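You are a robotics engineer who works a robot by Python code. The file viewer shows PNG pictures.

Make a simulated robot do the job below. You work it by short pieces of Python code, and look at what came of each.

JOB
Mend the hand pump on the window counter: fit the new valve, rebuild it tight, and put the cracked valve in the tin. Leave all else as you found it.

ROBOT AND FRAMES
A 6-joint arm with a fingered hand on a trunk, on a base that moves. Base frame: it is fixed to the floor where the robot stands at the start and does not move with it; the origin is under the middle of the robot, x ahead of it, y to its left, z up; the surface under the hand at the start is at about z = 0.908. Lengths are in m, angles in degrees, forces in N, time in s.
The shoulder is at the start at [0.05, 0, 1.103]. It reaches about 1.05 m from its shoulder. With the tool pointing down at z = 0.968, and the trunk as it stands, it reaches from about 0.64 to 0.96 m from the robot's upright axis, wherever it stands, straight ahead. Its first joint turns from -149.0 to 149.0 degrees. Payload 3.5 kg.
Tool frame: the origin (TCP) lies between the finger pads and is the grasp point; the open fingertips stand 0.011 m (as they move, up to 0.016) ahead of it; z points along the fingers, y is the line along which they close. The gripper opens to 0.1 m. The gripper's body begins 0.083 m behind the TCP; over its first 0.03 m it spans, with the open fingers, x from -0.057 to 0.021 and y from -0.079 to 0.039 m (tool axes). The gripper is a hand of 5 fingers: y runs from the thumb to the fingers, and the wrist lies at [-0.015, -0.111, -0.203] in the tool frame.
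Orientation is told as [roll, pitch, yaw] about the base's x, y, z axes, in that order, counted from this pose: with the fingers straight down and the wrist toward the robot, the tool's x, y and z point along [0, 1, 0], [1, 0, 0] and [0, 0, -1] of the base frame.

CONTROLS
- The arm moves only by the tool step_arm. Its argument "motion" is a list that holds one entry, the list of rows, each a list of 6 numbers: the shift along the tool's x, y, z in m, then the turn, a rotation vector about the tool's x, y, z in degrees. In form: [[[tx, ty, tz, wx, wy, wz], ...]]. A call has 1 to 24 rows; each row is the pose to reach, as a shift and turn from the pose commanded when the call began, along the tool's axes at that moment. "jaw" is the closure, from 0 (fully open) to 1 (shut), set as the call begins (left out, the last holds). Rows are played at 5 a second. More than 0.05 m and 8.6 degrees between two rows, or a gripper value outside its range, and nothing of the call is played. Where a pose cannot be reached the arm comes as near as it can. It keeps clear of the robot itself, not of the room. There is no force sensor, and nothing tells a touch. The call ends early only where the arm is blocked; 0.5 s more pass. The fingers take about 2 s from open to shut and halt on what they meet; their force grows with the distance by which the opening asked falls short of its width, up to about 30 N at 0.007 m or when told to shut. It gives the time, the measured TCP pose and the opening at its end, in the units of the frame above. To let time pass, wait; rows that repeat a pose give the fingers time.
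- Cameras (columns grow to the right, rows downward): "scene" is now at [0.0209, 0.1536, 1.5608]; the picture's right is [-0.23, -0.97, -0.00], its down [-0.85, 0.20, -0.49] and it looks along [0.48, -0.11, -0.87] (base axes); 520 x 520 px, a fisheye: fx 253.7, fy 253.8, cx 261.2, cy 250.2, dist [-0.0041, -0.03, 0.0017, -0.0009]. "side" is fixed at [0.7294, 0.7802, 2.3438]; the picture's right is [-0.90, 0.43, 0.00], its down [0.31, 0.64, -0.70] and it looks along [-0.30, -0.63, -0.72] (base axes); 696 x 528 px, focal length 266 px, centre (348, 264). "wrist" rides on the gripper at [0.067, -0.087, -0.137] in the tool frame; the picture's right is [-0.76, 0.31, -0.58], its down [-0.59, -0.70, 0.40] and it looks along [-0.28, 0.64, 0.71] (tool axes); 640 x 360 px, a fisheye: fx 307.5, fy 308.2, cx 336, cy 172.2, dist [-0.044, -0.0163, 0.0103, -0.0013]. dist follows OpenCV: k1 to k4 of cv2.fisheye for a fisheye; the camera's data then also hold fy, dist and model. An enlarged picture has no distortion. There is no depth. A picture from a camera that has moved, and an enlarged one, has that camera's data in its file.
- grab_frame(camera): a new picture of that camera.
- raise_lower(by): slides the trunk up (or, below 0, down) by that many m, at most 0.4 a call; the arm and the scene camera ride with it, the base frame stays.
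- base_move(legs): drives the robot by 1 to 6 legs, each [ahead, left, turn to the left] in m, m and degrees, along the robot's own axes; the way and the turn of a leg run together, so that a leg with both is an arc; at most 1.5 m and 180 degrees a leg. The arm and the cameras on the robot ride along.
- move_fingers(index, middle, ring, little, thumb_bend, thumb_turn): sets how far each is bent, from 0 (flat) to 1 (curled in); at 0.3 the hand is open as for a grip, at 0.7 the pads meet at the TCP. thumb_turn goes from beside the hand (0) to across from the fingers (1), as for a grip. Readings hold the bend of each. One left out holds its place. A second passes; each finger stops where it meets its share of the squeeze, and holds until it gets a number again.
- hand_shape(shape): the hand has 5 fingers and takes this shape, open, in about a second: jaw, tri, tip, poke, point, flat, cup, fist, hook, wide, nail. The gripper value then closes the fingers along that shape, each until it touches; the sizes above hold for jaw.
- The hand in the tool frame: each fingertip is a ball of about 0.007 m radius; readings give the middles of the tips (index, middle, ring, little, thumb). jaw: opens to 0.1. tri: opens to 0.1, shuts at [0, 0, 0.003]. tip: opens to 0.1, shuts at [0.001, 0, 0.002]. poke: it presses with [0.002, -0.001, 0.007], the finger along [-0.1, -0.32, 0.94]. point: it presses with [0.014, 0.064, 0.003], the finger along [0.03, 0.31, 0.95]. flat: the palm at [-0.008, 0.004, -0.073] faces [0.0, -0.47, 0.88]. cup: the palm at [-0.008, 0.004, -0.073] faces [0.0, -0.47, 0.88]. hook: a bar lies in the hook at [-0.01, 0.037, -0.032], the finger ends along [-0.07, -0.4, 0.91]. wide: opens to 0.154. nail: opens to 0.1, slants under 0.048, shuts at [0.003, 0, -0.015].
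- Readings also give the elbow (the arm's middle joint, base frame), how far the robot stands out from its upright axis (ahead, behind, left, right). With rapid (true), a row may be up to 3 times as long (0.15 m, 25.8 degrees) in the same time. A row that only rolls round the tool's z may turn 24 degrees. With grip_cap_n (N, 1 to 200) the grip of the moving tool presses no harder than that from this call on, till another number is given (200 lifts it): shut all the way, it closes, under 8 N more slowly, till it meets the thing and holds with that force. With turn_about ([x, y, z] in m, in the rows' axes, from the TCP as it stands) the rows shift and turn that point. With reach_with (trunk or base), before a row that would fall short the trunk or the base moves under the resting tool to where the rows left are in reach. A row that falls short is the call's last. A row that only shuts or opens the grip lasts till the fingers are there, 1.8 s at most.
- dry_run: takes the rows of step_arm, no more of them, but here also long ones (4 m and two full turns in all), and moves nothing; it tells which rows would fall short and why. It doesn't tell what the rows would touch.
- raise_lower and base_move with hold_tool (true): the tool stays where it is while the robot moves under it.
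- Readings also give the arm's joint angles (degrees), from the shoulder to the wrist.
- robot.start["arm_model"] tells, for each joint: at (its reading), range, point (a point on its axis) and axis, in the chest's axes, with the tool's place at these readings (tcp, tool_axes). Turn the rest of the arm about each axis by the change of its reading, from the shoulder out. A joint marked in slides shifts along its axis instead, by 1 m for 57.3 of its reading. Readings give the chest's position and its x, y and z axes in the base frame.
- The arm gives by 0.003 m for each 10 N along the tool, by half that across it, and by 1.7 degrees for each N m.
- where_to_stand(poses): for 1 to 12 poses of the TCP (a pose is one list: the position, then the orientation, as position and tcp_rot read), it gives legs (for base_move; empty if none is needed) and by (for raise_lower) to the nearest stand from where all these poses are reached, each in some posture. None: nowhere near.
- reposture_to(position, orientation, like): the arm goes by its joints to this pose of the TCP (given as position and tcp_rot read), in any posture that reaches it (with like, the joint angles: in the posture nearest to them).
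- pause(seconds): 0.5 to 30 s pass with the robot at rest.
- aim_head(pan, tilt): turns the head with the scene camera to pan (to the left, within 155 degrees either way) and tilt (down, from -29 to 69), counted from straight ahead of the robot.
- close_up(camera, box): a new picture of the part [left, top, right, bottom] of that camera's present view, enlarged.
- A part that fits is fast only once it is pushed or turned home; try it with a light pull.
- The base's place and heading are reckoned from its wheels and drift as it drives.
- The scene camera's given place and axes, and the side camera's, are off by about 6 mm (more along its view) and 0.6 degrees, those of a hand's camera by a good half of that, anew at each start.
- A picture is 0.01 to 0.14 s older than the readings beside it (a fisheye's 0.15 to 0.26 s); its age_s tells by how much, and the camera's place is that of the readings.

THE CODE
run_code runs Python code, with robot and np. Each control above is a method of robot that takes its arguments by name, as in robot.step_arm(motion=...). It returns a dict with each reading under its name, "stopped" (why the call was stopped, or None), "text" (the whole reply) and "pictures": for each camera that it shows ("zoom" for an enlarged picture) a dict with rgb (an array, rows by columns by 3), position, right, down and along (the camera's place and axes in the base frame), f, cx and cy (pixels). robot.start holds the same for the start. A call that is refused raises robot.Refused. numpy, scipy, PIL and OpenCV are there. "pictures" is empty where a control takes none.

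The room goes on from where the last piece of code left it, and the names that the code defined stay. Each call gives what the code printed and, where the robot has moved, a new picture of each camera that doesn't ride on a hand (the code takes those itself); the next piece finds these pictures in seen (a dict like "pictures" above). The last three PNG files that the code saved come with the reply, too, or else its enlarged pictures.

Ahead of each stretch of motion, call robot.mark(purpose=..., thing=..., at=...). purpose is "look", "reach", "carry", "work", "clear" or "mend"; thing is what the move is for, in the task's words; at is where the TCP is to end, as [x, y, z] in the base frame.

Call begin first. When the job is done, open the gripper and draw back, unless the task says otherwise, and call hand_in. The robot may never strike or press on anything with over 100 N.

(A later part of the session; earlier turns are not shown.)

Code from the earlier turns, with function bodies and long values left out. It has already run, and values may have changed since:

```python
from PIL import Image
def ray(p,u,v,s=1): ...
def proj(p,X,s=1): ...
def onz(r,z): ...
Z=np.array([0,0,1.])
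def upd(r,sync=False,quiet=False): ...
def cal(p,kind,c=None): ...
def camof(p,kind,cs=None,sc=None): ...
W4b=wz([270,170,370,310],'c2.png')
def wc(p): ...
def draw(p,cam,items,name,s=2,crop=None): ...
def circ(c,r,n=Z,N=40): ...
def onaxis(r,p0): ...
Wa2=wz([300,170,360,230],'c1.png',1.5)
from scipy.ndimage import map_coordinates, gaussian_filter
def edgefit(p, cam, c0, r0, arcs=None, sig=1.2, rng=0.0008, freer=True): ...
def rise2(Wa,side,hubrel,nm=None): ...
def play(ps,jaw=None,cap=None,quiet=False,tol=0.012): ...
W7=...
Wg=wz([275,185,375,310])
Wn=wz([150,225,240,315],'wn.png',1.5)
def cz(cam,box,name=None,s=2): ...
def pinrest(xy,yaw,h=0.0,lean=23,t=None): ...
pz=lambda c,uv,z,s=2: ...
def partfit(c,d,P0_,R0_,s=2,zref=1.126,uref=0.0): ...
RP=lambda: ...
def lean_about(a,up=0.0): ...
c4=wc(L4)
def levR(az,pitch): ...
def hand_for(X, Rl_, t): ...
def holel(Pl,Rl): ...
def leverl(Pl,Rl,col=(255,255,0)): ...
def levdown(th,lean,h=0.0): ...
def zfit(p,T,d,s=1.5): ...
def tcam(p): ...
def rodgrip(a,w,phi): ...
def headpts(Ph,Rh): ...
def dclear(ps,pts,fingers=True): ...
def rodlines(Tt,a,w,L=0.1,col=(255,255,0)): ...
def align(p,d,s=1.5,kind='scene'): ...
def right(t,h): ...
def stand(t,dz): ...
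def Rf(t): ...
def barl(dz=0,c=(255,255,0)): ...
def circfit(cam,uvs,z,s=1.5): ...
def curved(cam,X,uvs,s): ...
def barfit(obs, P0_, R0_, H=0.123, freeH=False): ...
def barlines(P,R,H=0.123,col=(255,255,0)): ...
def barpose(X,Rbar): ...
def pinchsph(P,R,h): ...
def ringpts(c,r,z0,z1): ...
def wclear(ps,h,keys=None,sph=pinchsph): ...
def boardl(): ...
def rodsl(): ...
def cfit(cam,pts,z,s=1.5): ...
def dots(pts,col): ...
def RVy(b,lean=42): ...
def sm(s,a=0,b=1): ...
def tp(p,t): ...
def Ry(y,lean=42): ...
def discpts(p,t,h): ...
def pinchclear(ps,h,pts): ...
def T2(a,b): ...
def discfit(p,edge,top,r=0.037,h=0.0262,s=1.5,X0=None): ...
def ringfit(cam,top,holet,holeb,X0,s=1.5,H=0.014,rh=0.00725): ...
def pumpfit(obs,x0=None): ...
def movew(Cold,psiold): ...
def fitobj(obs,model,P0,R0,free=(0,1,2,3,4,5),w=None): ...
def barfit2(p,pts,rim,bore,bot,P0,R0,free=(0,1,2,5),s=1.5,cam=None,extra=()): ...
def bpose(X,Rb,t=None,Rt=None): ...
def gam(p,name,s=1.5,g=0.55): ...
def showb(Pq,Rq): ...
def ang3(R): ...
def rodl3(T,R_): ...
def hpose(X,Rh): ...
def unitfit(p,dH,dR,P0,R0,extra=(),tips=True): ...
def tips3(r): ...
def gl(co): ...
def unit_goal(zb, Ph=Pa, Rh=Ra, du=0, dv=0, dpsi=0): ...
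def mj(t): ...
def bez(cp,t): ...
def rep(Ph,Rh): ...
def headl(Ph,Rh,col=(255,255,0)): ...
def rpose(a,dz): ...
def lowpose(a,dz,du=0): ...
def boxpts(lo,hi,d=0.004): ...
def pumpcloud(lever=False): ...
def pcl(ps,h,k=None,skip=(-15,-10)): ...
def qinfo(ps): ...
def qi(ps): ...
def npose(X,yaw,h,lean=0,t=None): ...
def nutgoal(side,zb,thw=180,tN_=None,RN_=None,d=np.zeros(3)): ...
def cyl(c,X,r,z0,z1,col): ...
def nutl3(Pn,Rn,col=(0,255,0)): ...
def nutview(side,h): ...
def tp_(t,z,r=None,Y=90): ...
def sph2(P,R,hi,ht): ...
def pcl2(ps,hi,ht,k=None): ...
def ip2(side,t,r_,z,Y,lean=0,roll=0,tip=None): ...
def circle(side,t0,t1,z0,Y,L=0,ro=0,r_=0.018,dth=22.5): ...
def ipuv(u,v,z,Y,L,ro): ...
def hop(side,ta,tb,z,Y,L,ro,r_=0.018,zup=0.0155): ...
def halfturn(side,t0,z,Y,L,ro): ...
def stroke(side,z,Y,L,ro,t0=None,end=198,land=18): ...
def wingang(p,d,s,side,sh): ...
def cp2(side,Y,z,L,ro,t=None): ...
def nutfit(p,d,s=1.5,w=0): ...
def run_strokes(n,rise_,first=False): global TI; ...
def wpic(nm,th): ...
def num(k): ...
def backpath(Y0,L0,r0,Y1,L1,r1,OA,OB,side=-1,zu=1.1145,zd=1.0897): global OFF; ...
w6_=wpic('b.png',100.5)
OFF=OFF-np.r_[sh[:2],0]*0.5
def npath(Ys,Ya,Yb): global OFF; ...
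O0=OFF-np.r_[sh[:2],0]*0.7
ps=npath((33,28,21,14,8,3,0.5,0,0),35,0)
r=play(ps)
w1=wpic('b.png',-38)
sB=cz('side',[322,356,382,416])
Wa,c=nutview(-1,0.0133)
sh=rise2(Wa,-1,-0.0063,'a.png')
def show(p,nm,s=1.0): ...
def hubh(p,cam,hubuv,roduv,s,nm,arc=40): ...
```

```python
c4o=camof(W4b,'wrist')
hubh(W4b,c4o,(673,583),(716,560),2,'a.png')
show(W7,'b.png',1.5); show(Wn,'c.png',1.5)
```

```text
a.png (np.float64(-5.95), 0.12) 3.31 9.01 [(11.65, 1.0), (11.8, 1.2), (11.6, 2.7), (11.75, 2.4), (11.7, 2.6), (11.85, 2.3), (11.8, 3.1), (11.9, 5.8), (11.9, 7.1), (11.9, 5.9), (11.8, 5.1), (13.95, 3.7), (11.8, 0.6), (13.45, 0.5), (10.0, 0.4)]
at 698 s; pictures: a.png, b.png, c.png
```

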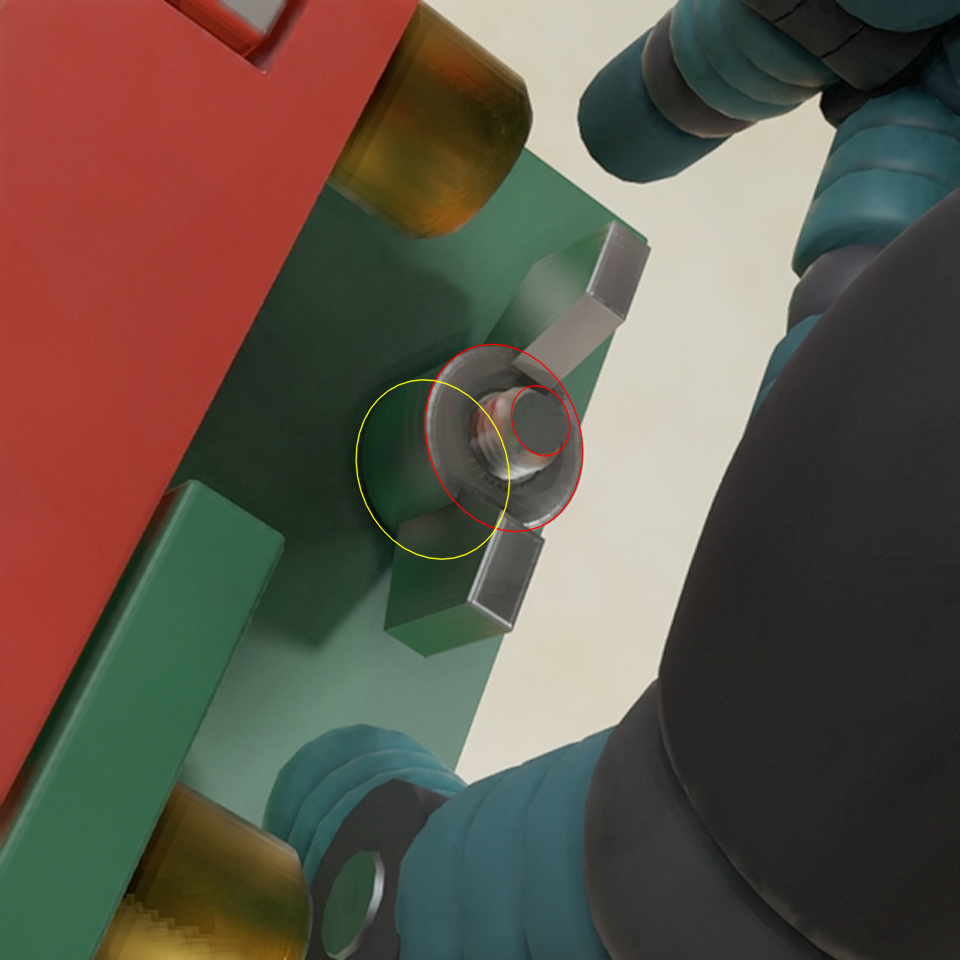

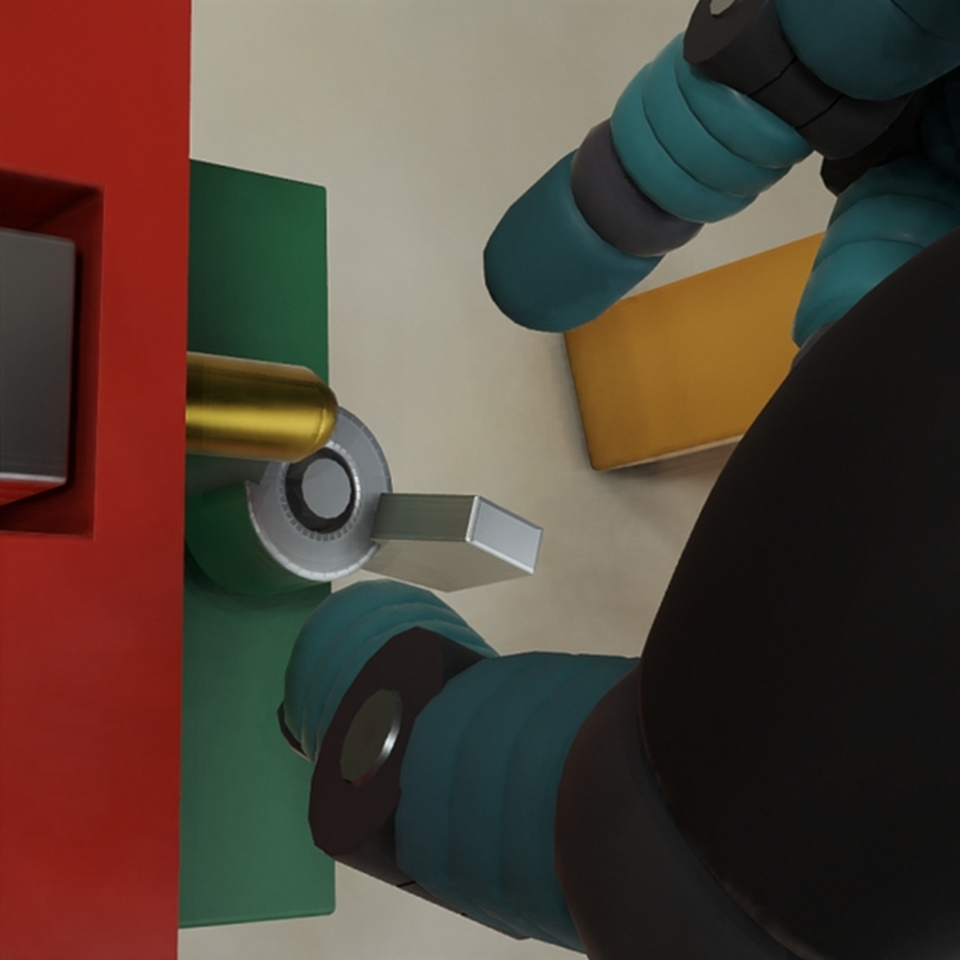

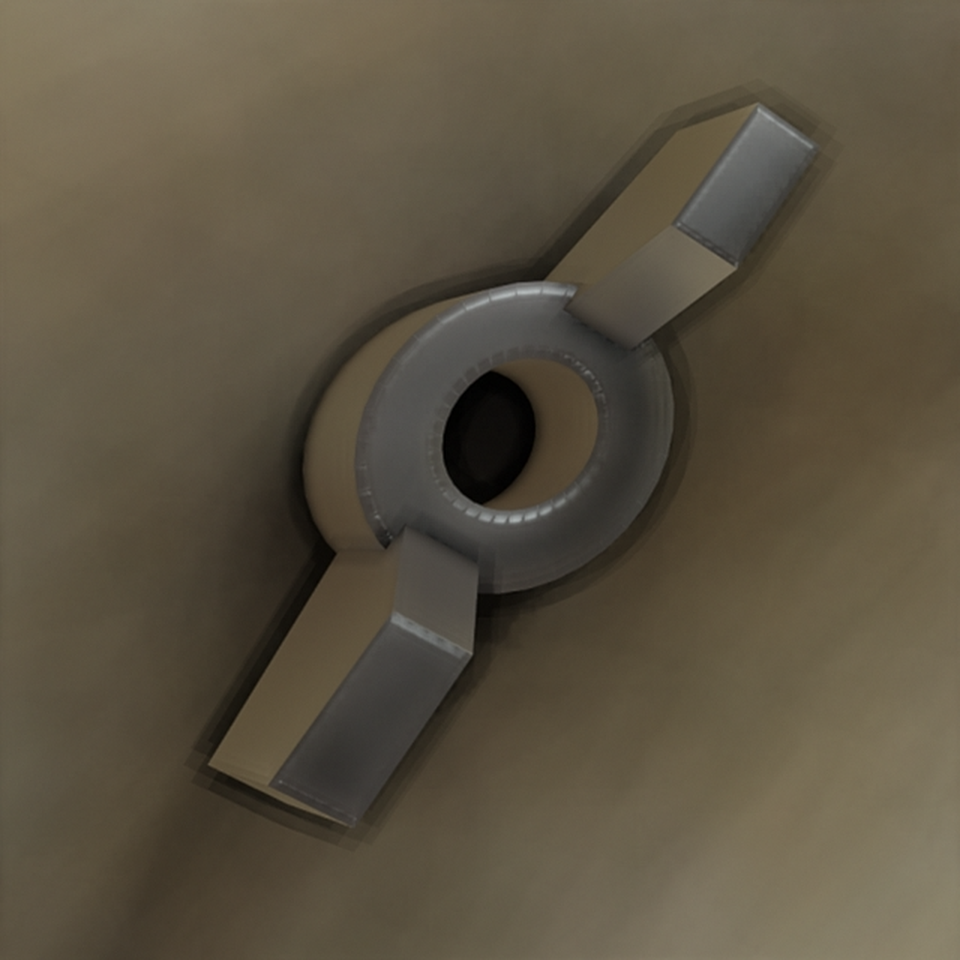

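```python
O0=OFF-np.r_[sh[:2],0]*0.7; O1=O0.copy()
ps=npath((-2,-7,-14,-21,-27,-32,-34.5,-35,-35),0,-35)
robot.mark(purpose='work',thing='near wing nut',at=[float(v) for v in ps[-1][0]])
r=play(ps); print(r['fingertips'][0],r['fingertips'][4],r['bend'])
w1=wpic('b.png',-78)
sB=cz('side',[322,356,382,416]); draw(sB,cal(sB,'side'),rodsl()+boardl(),'c.png',1.5)
Wa,c=nutview(-1,0.0133); sh=rise2(Wa,-1,-0.0064,'a.png')
```

```text
t 700.2 stop None pos [0.5024 0.29   1.0894] rpy [19.9, -0.1, -61.5] gap 0.0141 err mm [-0.5 -0.8 -1.7] deg [-0.14  0.04  0.4 ] q [ -32.1   95.5    0.    12.5  -41.2 -103.4  128. ] chest z 1.2093
[0.0059, 0.0143, 0.004] [0.0094, -0.0131, 0.0035] [0.64, 0.92, 0.94, 0.97, 0.68, 0.96]
rod seen off by [0.6 0.6 0. ] hub rel rod, off-axis (np.float64(-6.39), 0.0) radii 2.98 8.99
at 700 s; pictures: scene, side, b.png, c.png, a.png
```

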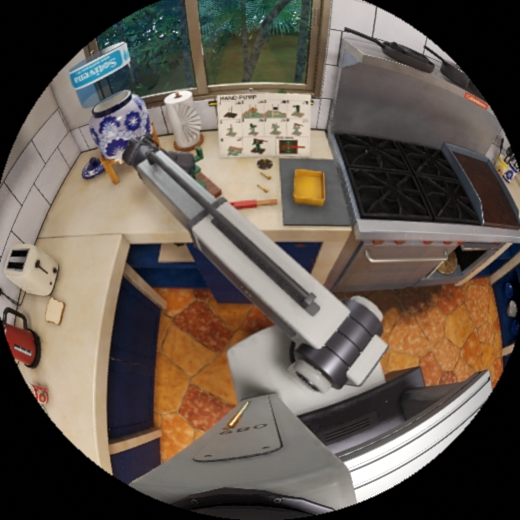

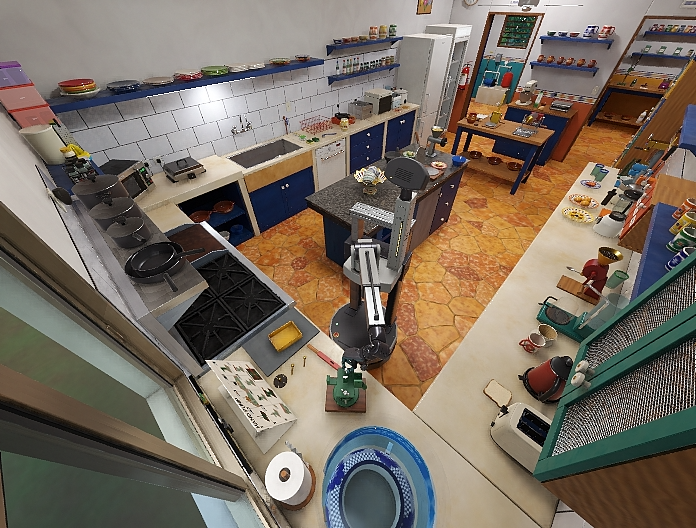

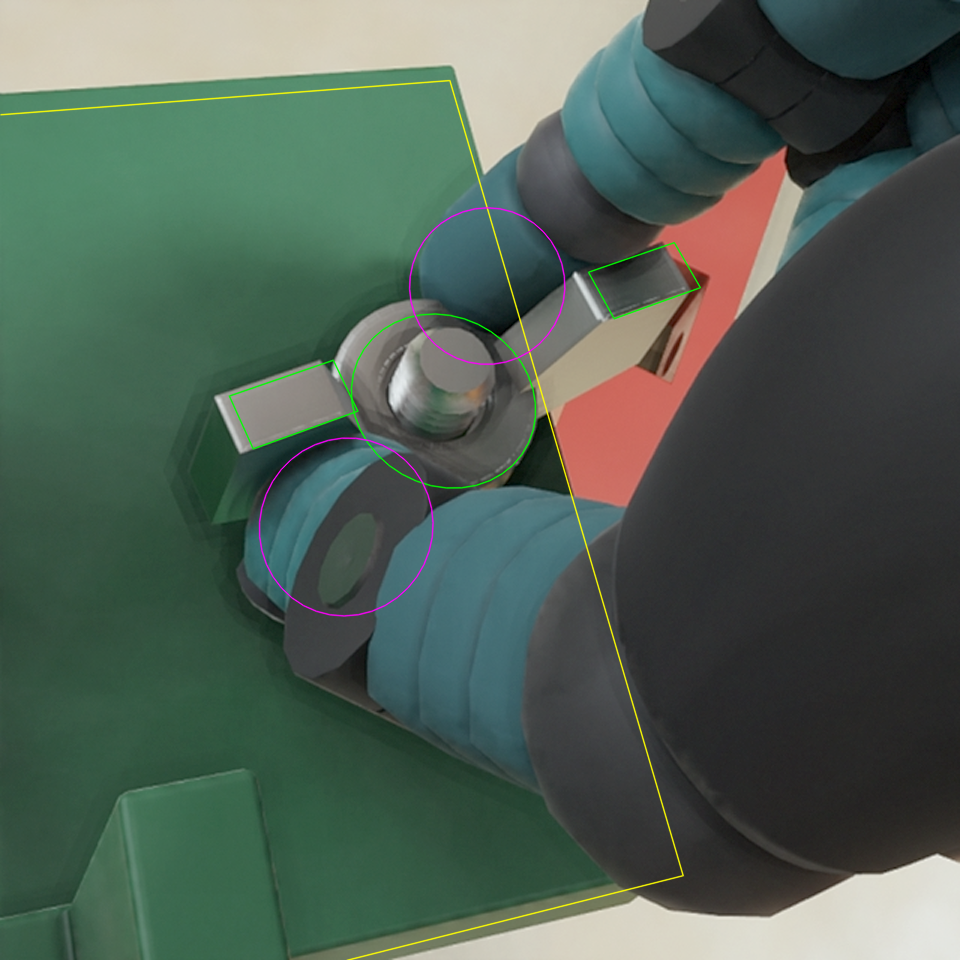

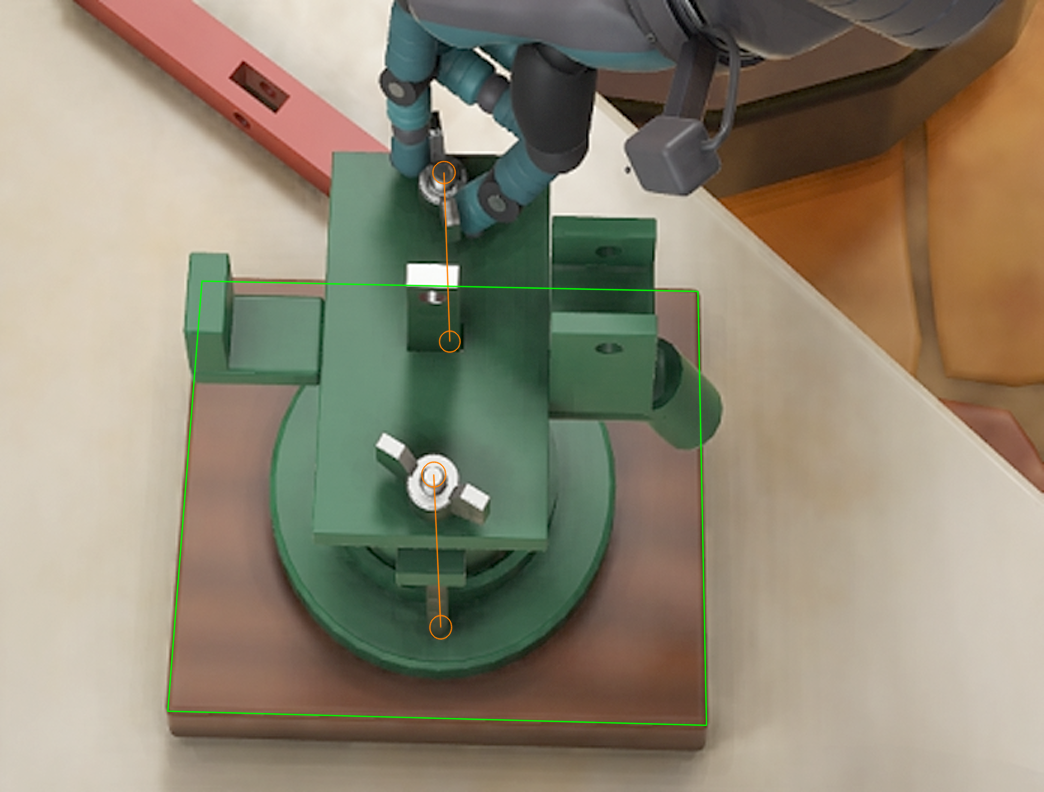

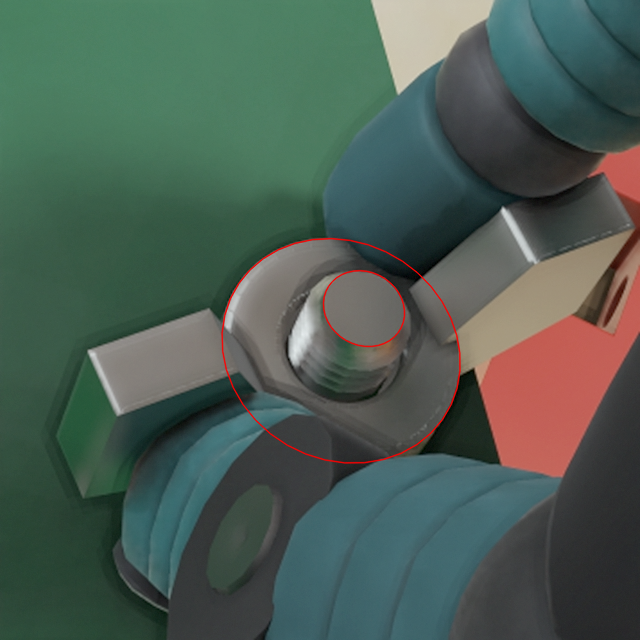

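```python
OA=OFF-np.r_[sh[:2],0]*0.5; OB=np.array([0.0002,0.0030,-0.0008])
ps,L_,ro_=backpath(-35,20,0,128,-7,-5,OA,OB)
print(len(ps),qi(ps),pcl2(ps,0.028,0.023))
robot.mark(purpose='work',thing='near wing nut',at=[float(v) for v in ps[-1][0]])
r=upd(robot.move_fingers(index=0.585,thumb_bend=0.605,thumb_turn=0.955),quiet=True); print(r['fingertips'][0],r['fingertips'][4],r['bend'])
r=play(ps); print(r['fingertips'][0],r['fingertips'][4],r['bend'])
Wa,c=nutview(-1,0.0125); sh=rise2(Wa,-1,-0.0064,'a.png')
w7_=wpic('b.png',102)
```

```text
33 ok q4 13 j6 -104 j7 -61..128 (6, 32, 2)
[0.0062, 0.0226, 0.0039] [0.0061, -0.022, 0.0024] [0.58, 0.92, 0.94, 0.97, 0.6, 0.98]
t 705.0 stop None pos [0.5121 0.2885 1.1191] rpy [-0.4, -0.2, 36.0] gap 0.029 err mm [-0.6  1.1  0.4] deg [ 0.   -0.25  0.32] q [-22.2 100.6   0.    7.5 -13.9 -66.   22.6] chest z 1.2093
t 708.7 stop None pos [0.515  0.2924 1.0947] rpy [-7.2, -4.7, 101.7] gap 0.0258 err mm [0.4 0.5 0.2] deg [ 0.01 -0.11  0.01] q [-12.1  97.1   0.    8.6  31.7 -68.3 -61.2] chest z 1.2093
[0.0061, 0.0187, 0.004] [0.0061, -0.022, 0.0024] [0.6, 0.92, 0.94, 0.97, 0.6, 0.98]
rod seen off by [-0.8 -1.   0. ] hub rel rod, off-axis (np.float64(-6.49), 0.02) radii 2.93 8.95
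at 709 s; pictures: scene, side, a.png, b.png
```

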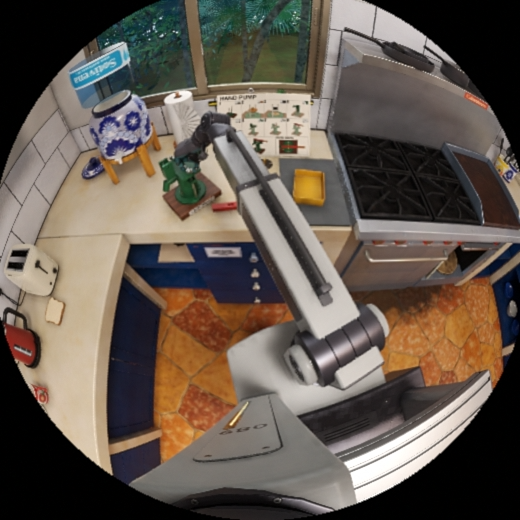

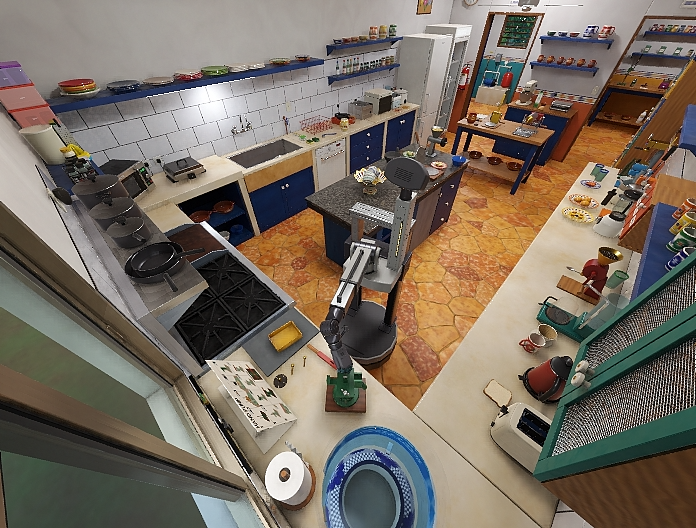

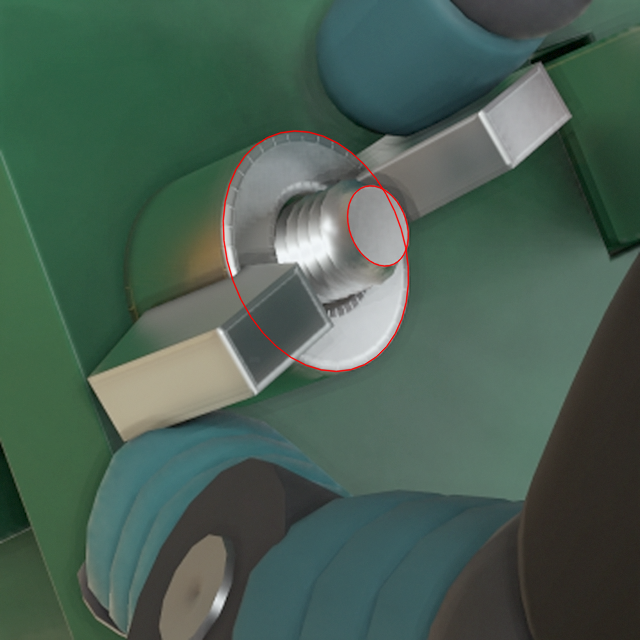

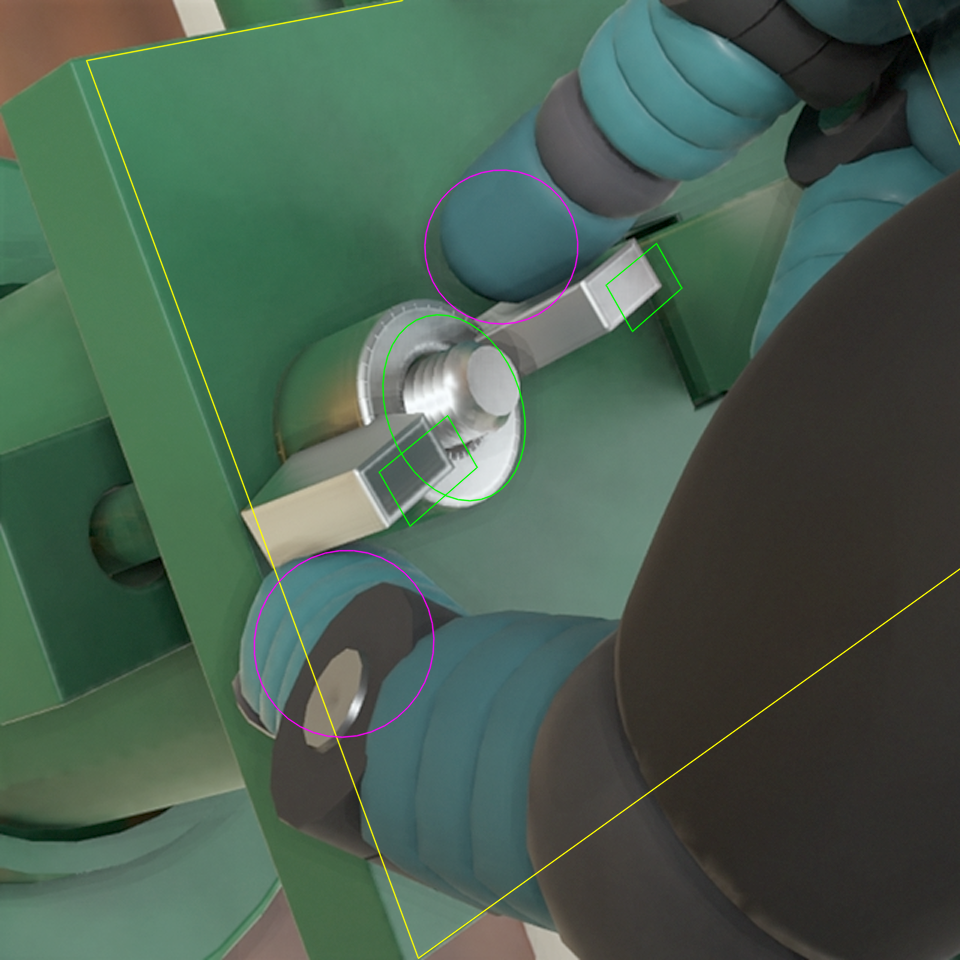

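```python
hubh(w7_,wc(w7_),(440,403),(493,380),1.5,'c.png')
def crop(p,cx,cy,w=70,s=6):
    im=Image.fromarray(np.asarray(p['rgb'])); return im.resize((2*w*s//1,2*w*s//1),Image.LANCZOS,box=(cx-w,cy-w,cx+w,cy+w))
a=crop(w6_,467/1.5-70,410/1.5,60,5); b=crop(w7_,440/1.5-70,403/1.5,60,5)
im=Image.new('RGB',(1200,600)); im.paste(a,(0,0)); im.paste(b,(600,0)); im.save('a.png')
```

```text
c.png (np.float64(-6.53), 0.03) 2.94 8.99 [(10.0, 2.3), (10.1, 3.0), (10.3, 3.8), (10.1, 4.4), (11.6, 6.6), (11.65, 7.1), (11.15, 14.2), (11.15, 13.3), (12.0, 4.2), (14.9, 1.3), (11.2, 0.6), (11.1, 0.6), (14.95, 2.6), (14.8, 6.5), (15.95, 6.9)]
at 709 s; pictures: c.png, a.png
```

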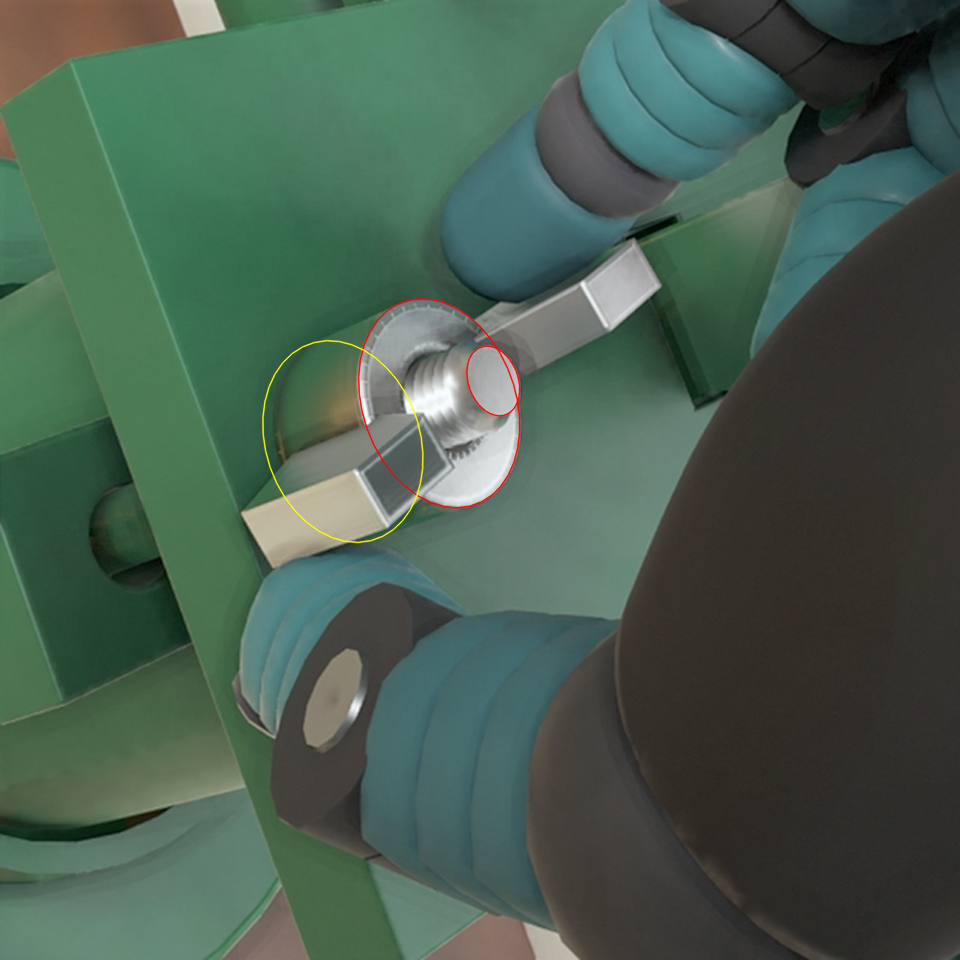

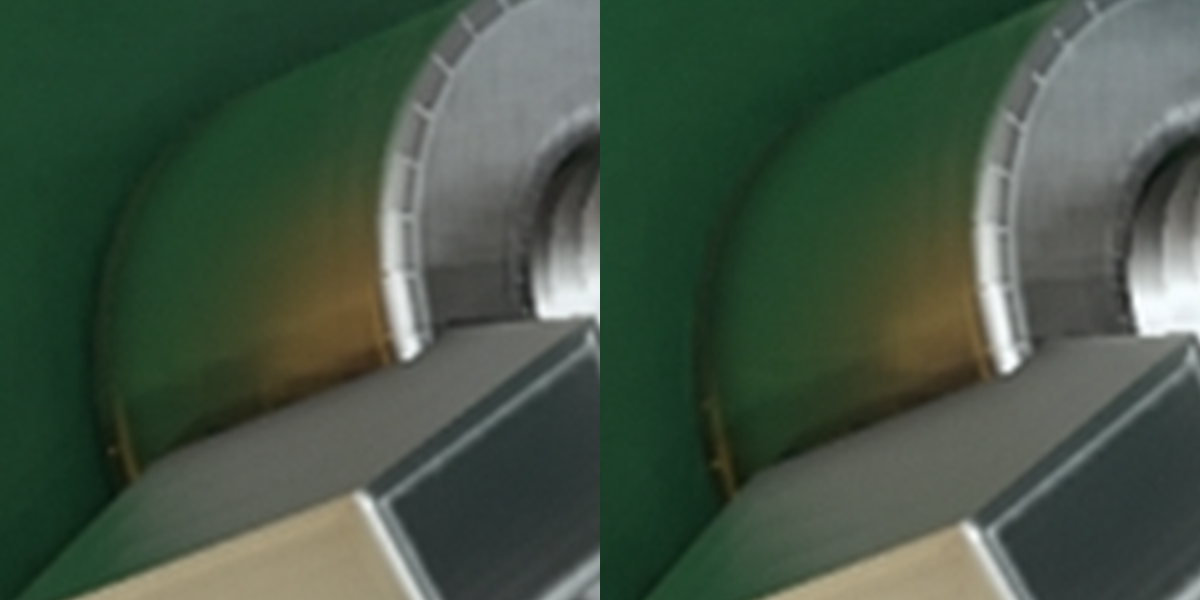

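```python
r=upd(robot.move_fingers(index=0.668,thumb_bend=0.68,thumb_turn=0.955),quiet=True); print(r['fingertips'][0],r['fingertips'][4],r['bend'])
w0=wpic('a.png',85)
O0=OFF-np.r_[sh[:2],0]*0.5; O1=O0+np.array([0.0008,-0.0010,0]); print(O0)
ps=npath((126,121,114,107,100,94,90,88.5,88,88),128,88)
robot.mark(purpose='work',thing='near wing nut',at=[float(v) for v in ps[-1][0]])
r=play(ps); print(r['fingertips'][0],r['fingertips'][4],r['bend'])
w1=wpic('b.png',54)
sB=cz('side',[322,356,382,416]); draw(sB,cal(sB,'side'),rodsl()+boardl(),'c.png',1.5)
Wa,c=nutview(-1,0.0125); sh=rise2(Wa,-1,-0.0066)
```

```text
[0.0065, 0.0178, 0.0044] [0.0047, -0.0097, 0.0037] [0.59, 0.92, 0.94, 0.97, 0.7, 0.99]
[ 0.0008  0.0033 -0.0008]
t 711.9 stop None pos [0.512  0.2864 1.0927] rpy [-2.7, 0.2, 61.4] gap 0.0132 err mm [-0.9 -2.6 -1. ] deg [-0.13  0.18  0.3 ] q [-18.2  98.2   0.    7.3   3.3 -61.5  -9.9] chest z 1.2087
[0.0066, 0.0169, 0.0047] [0.0046, -0.0111, 0.0037] [0.61, 0.92, 0.94, 0.97, 0.68, 0.99]
rod seen off by [-0.6  2.2  0. ] hub rel rod, off-axis (np.float64(-6.7), 0.01) radii 2.96 9.01
at 712 s; pictures: scene, side, a.png, b.png, c.png
```

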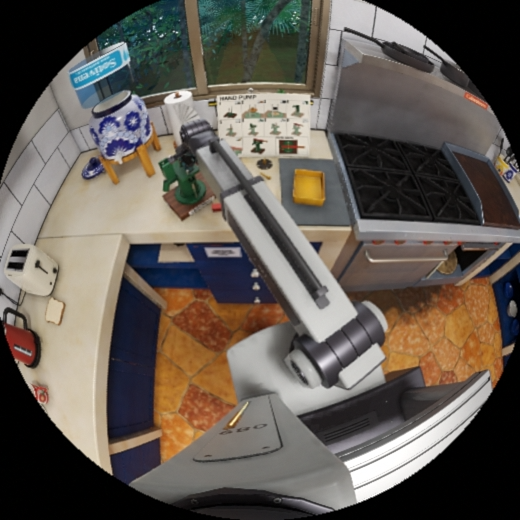

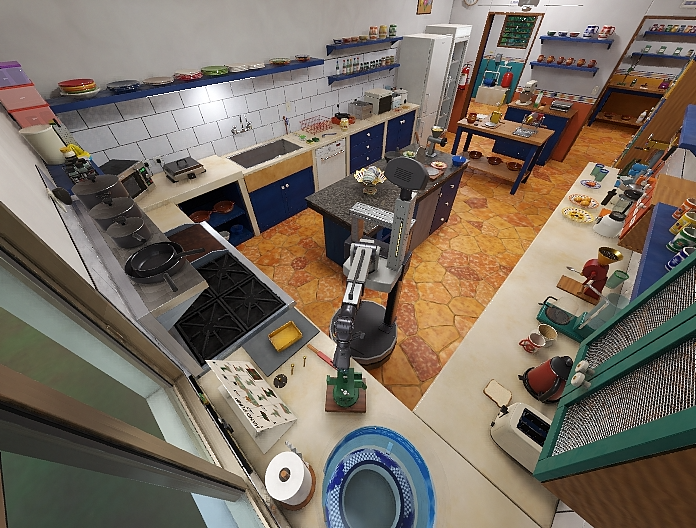

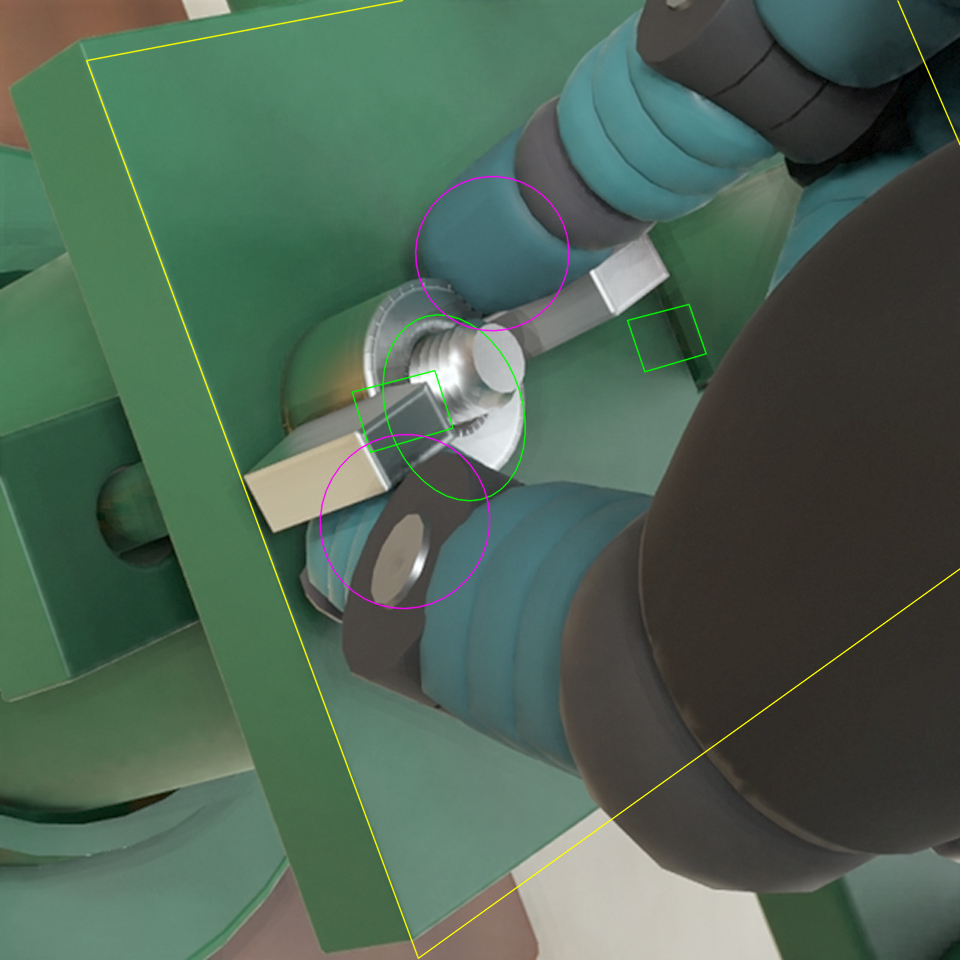

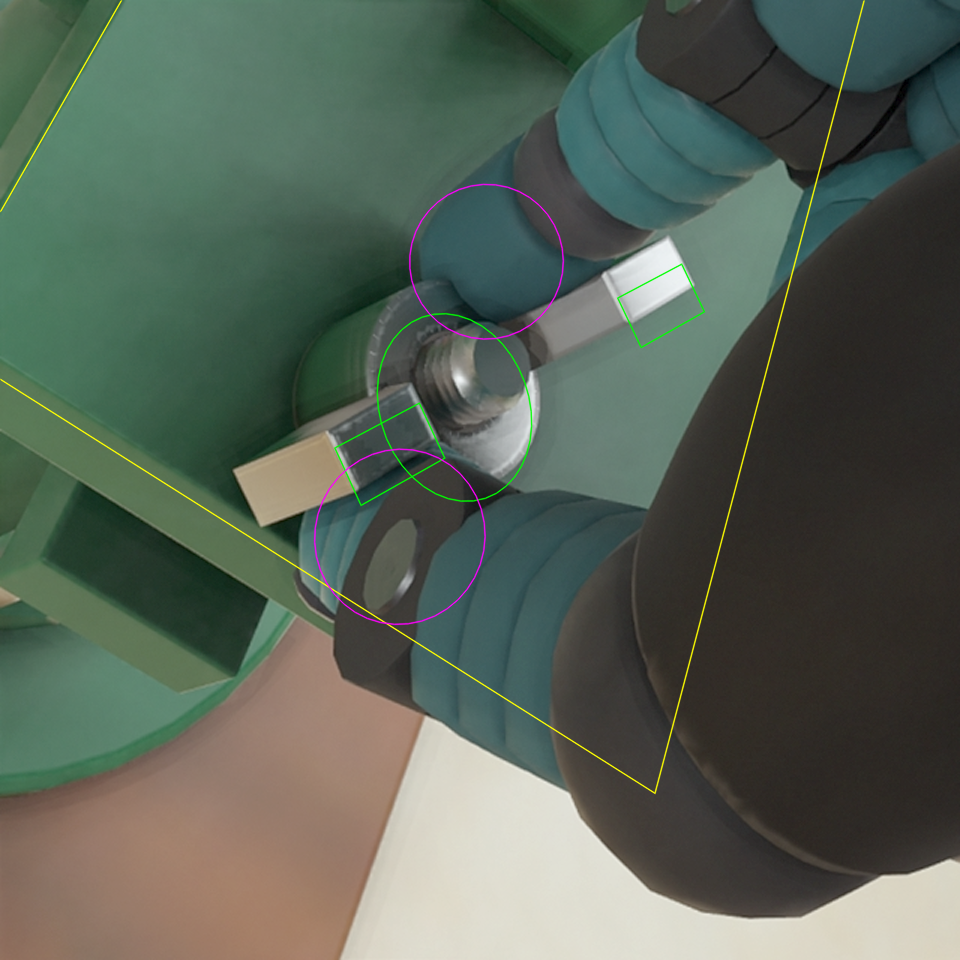

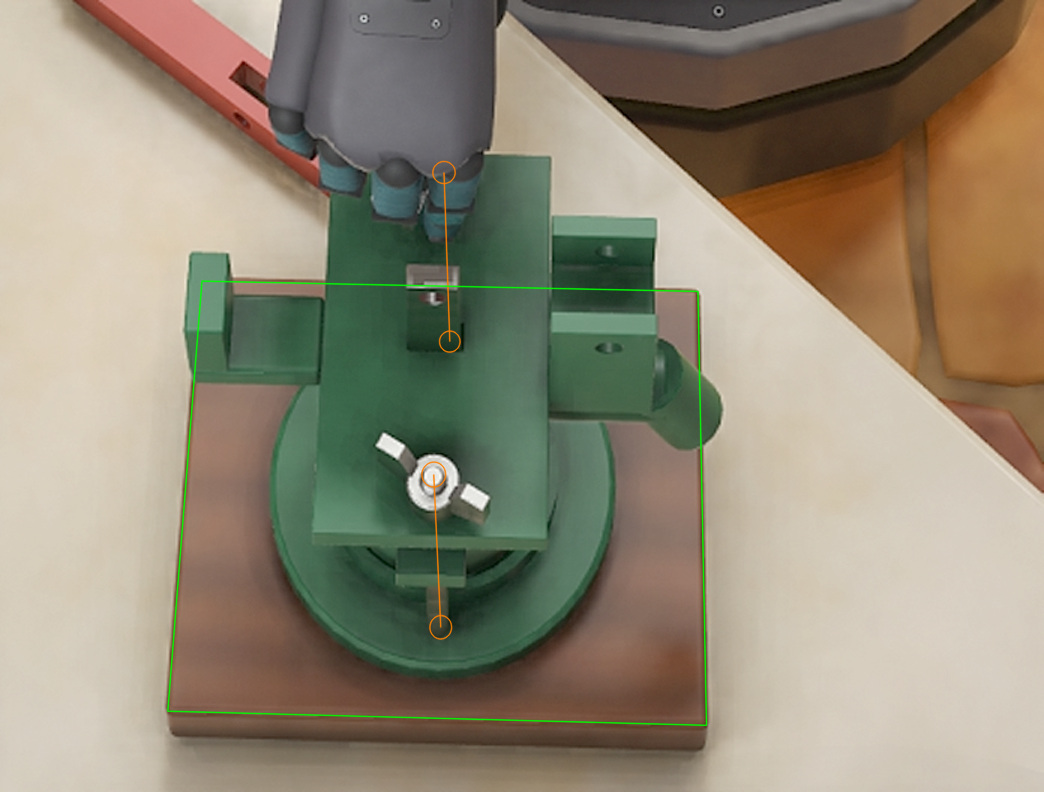

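```python
wingang(w1,{'aol':(668,237),'aor':(694,287),'air':(627,325),'ail':(603,274),'bor':(330,431),'bir':(411,385),'bol':(357,489),'blr':(234,470),'bll':(262,526)},1.5,-1,np.zeros(3))
sB0=sB
O0=OFF-np.r_[sh[:2],0]*0.5; O1=O0+np.array([0.0005,-0.0006,0]); print(O0)
ps=npath((86.5,82,76,70,64,60,58.5,58,58),88,58)
robot.mark(purpose='work',thing='near wing nut',at=[float(v) for v in ps[-1][0]])
r=play(ps); print(r['fingertips'][0],r['fingertips'][4],r['bend'])
w1=wpic('b.png',26)
sB=cz('side',[322,356,382,416]); draw(sB,cal(sB,'side'),rodsl()+boardl(),'c.png',1.5)
Wa,c=nutview(-1,0.0125); sh=rise2(Wa,-1,-0.0067,'a.png')
```

```text
wing 55.8 shift [-1.3  1.3] rms 2.7
[ 0.0014  0.0011 -0.0008]
t 713.9 stop None pos [0.5111 0.2872 1.0921] rpy [-0.1, 0.2, 31.4] gap 0.0137 err mm [ 0.5 -1.2 -1.3] deg [-0.34  0.03  0.3 ] q [-23.   98.1   0.    7.3 -16.9 -65.2  28.8] chest z 1.2087
[0.0061, 0.0149, 0.0031] [0.0051, -0.0132, 0.0029] [0.62, 0.92, 0.94, 0.97, 0.65, 0.99]
rod seen off by [0.8 1.  0. ] hub rel rod, off-axis (np.float64(-6.48), 0.04) radii 2.97 8.93
at 714 s; pictures: scene, side, b.png, c.png, a.png
```

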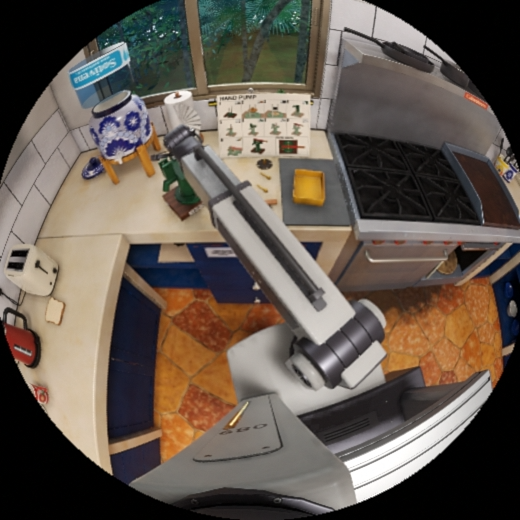

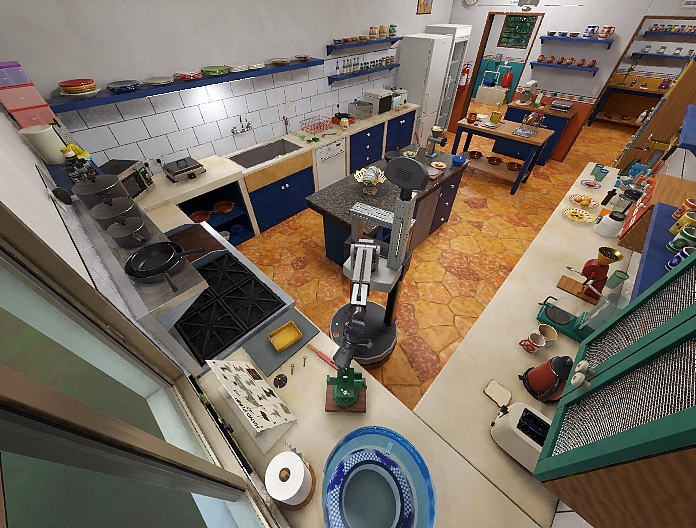

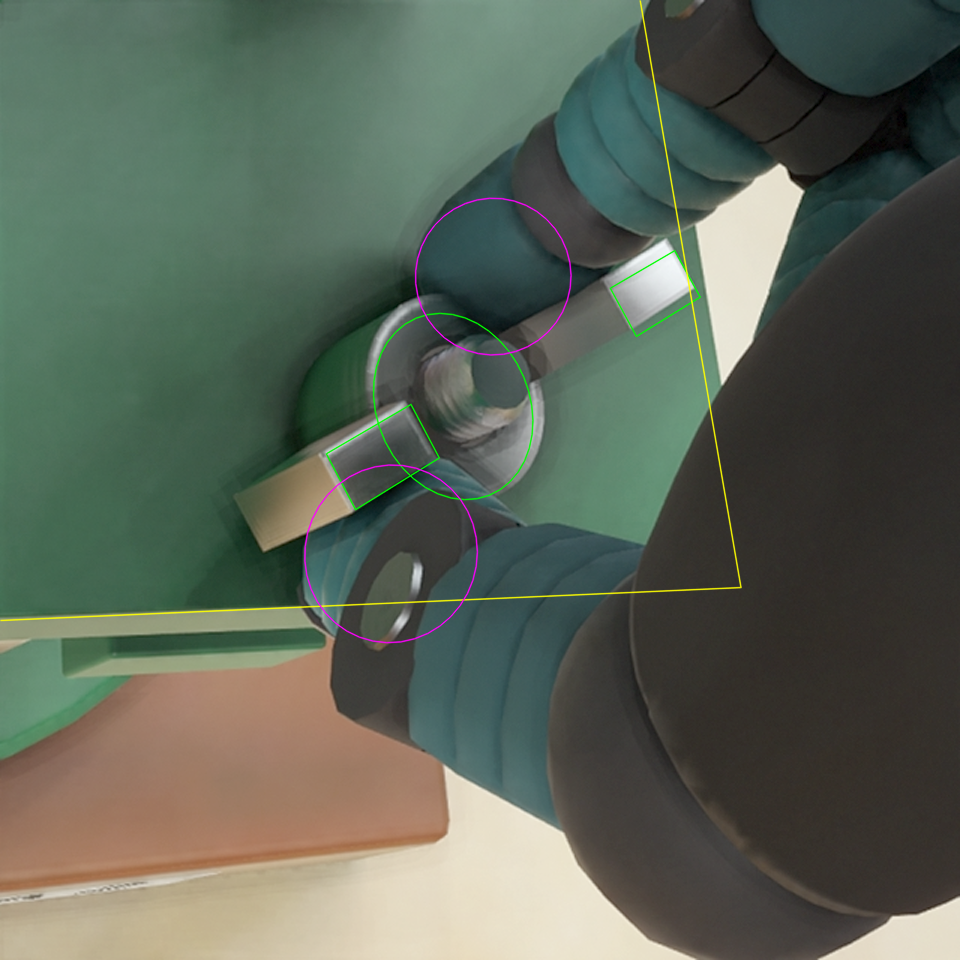

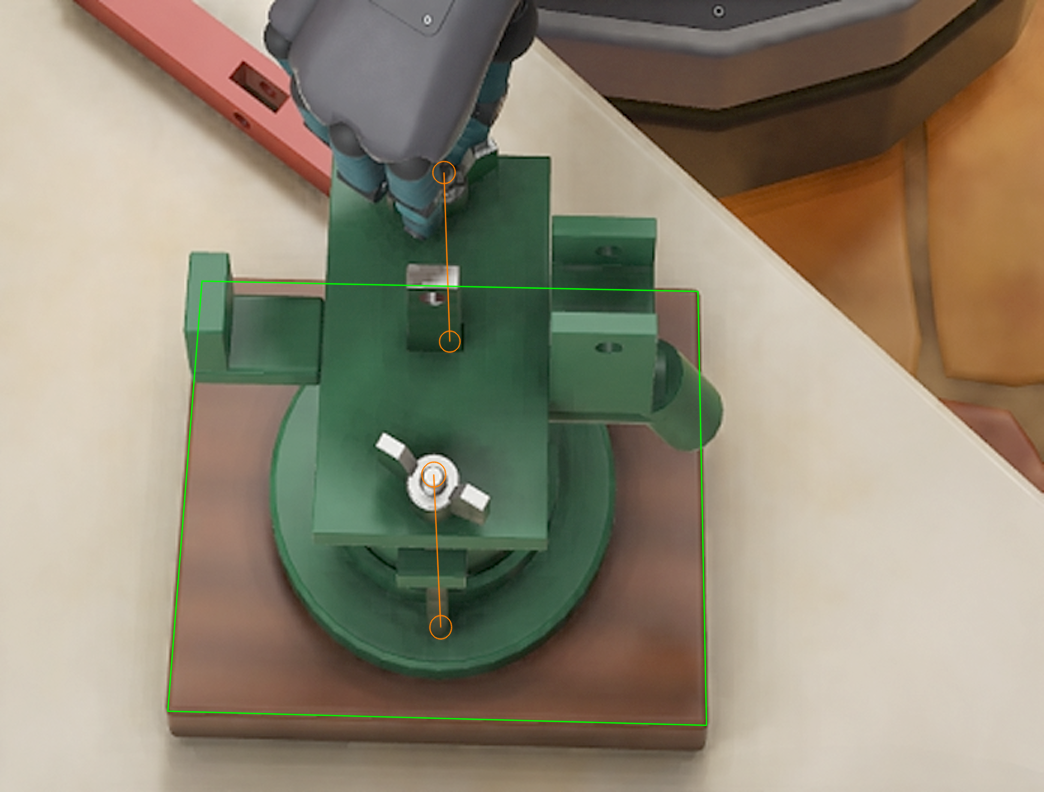

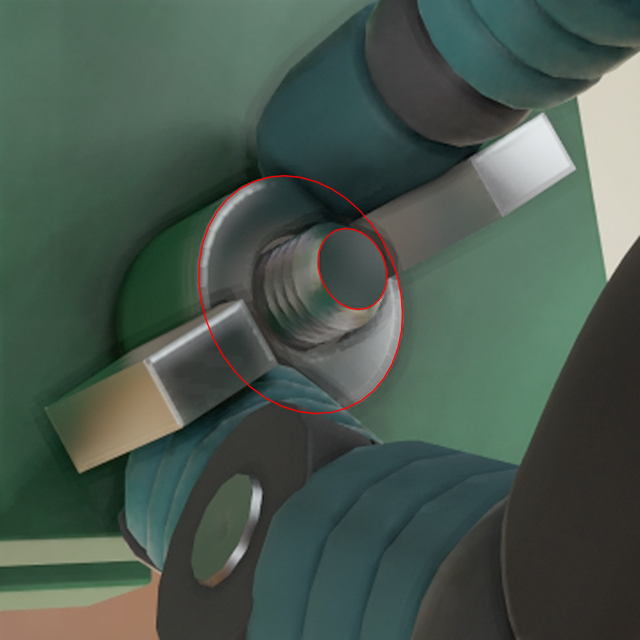

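```python
wingang(w1,{'aol':(668,239),'aor':(697,288),'air':(629,329),'ail':(605,278),'bor':(320,455),'bir':(404,401),'bol':(353,511),'blr':(233,497),'bll':(264,551)},1.5,-1,np.zeros(3))
O0=OFF-np.r_[sh[:2],0]*0.5; O1=O0+np.array([0.0002,-0.0003,0]); print(O0)
ps=npath((56.5,52,47,41,36,32,30.5,30,30),58,30)
robot.mark(purpose='work',thing='near wing nut',at=[float(v) for v in ps[-1][0]])
r=play(ps); print(r['fingertips'][0],r['fingertips'][4],r['bend'])
w1=wpic('b.png',0)
sB=cz('side',[322,356,382,416]); draw(sB,cal(sB,'side'),rodsl()+boardl(),'c.png',1.5)
Wa,c=nutview(-1,0.0125); sh=rise2(Wa,-1,-0.0067,'a.png')
```

```text
wing 27.30000000000001 shift [-0.4  0.4] rms 2.1
[ 0.0013  0.0003 -0.0008]
t 715.8 stop None pos [0.5067 0.288  1.0912] rpy [2.3, 0.0, 3.6] gap 0.0138 err mm [-1.5  0.  -1.9] deg [-0.37 -0.02  0.5 ] q [-26.9  97.7   0.    8.5 -30.5 -76.4  60.4] chest z 1.2093
[0.0068, 0.0165, 0.0043] [0.0039, -0.0133, 0.0029] [0.62, 0.92, 0.94, 0.97, 0.65, 0.99]
rod seen off by [1.  0.6 0. ] hub rel rod, off-axis (np.float64(-6.7), 0.02) radii 2.98 8.97
at 716 s; pictures: scene, side, b.png, c.png, a.png
```

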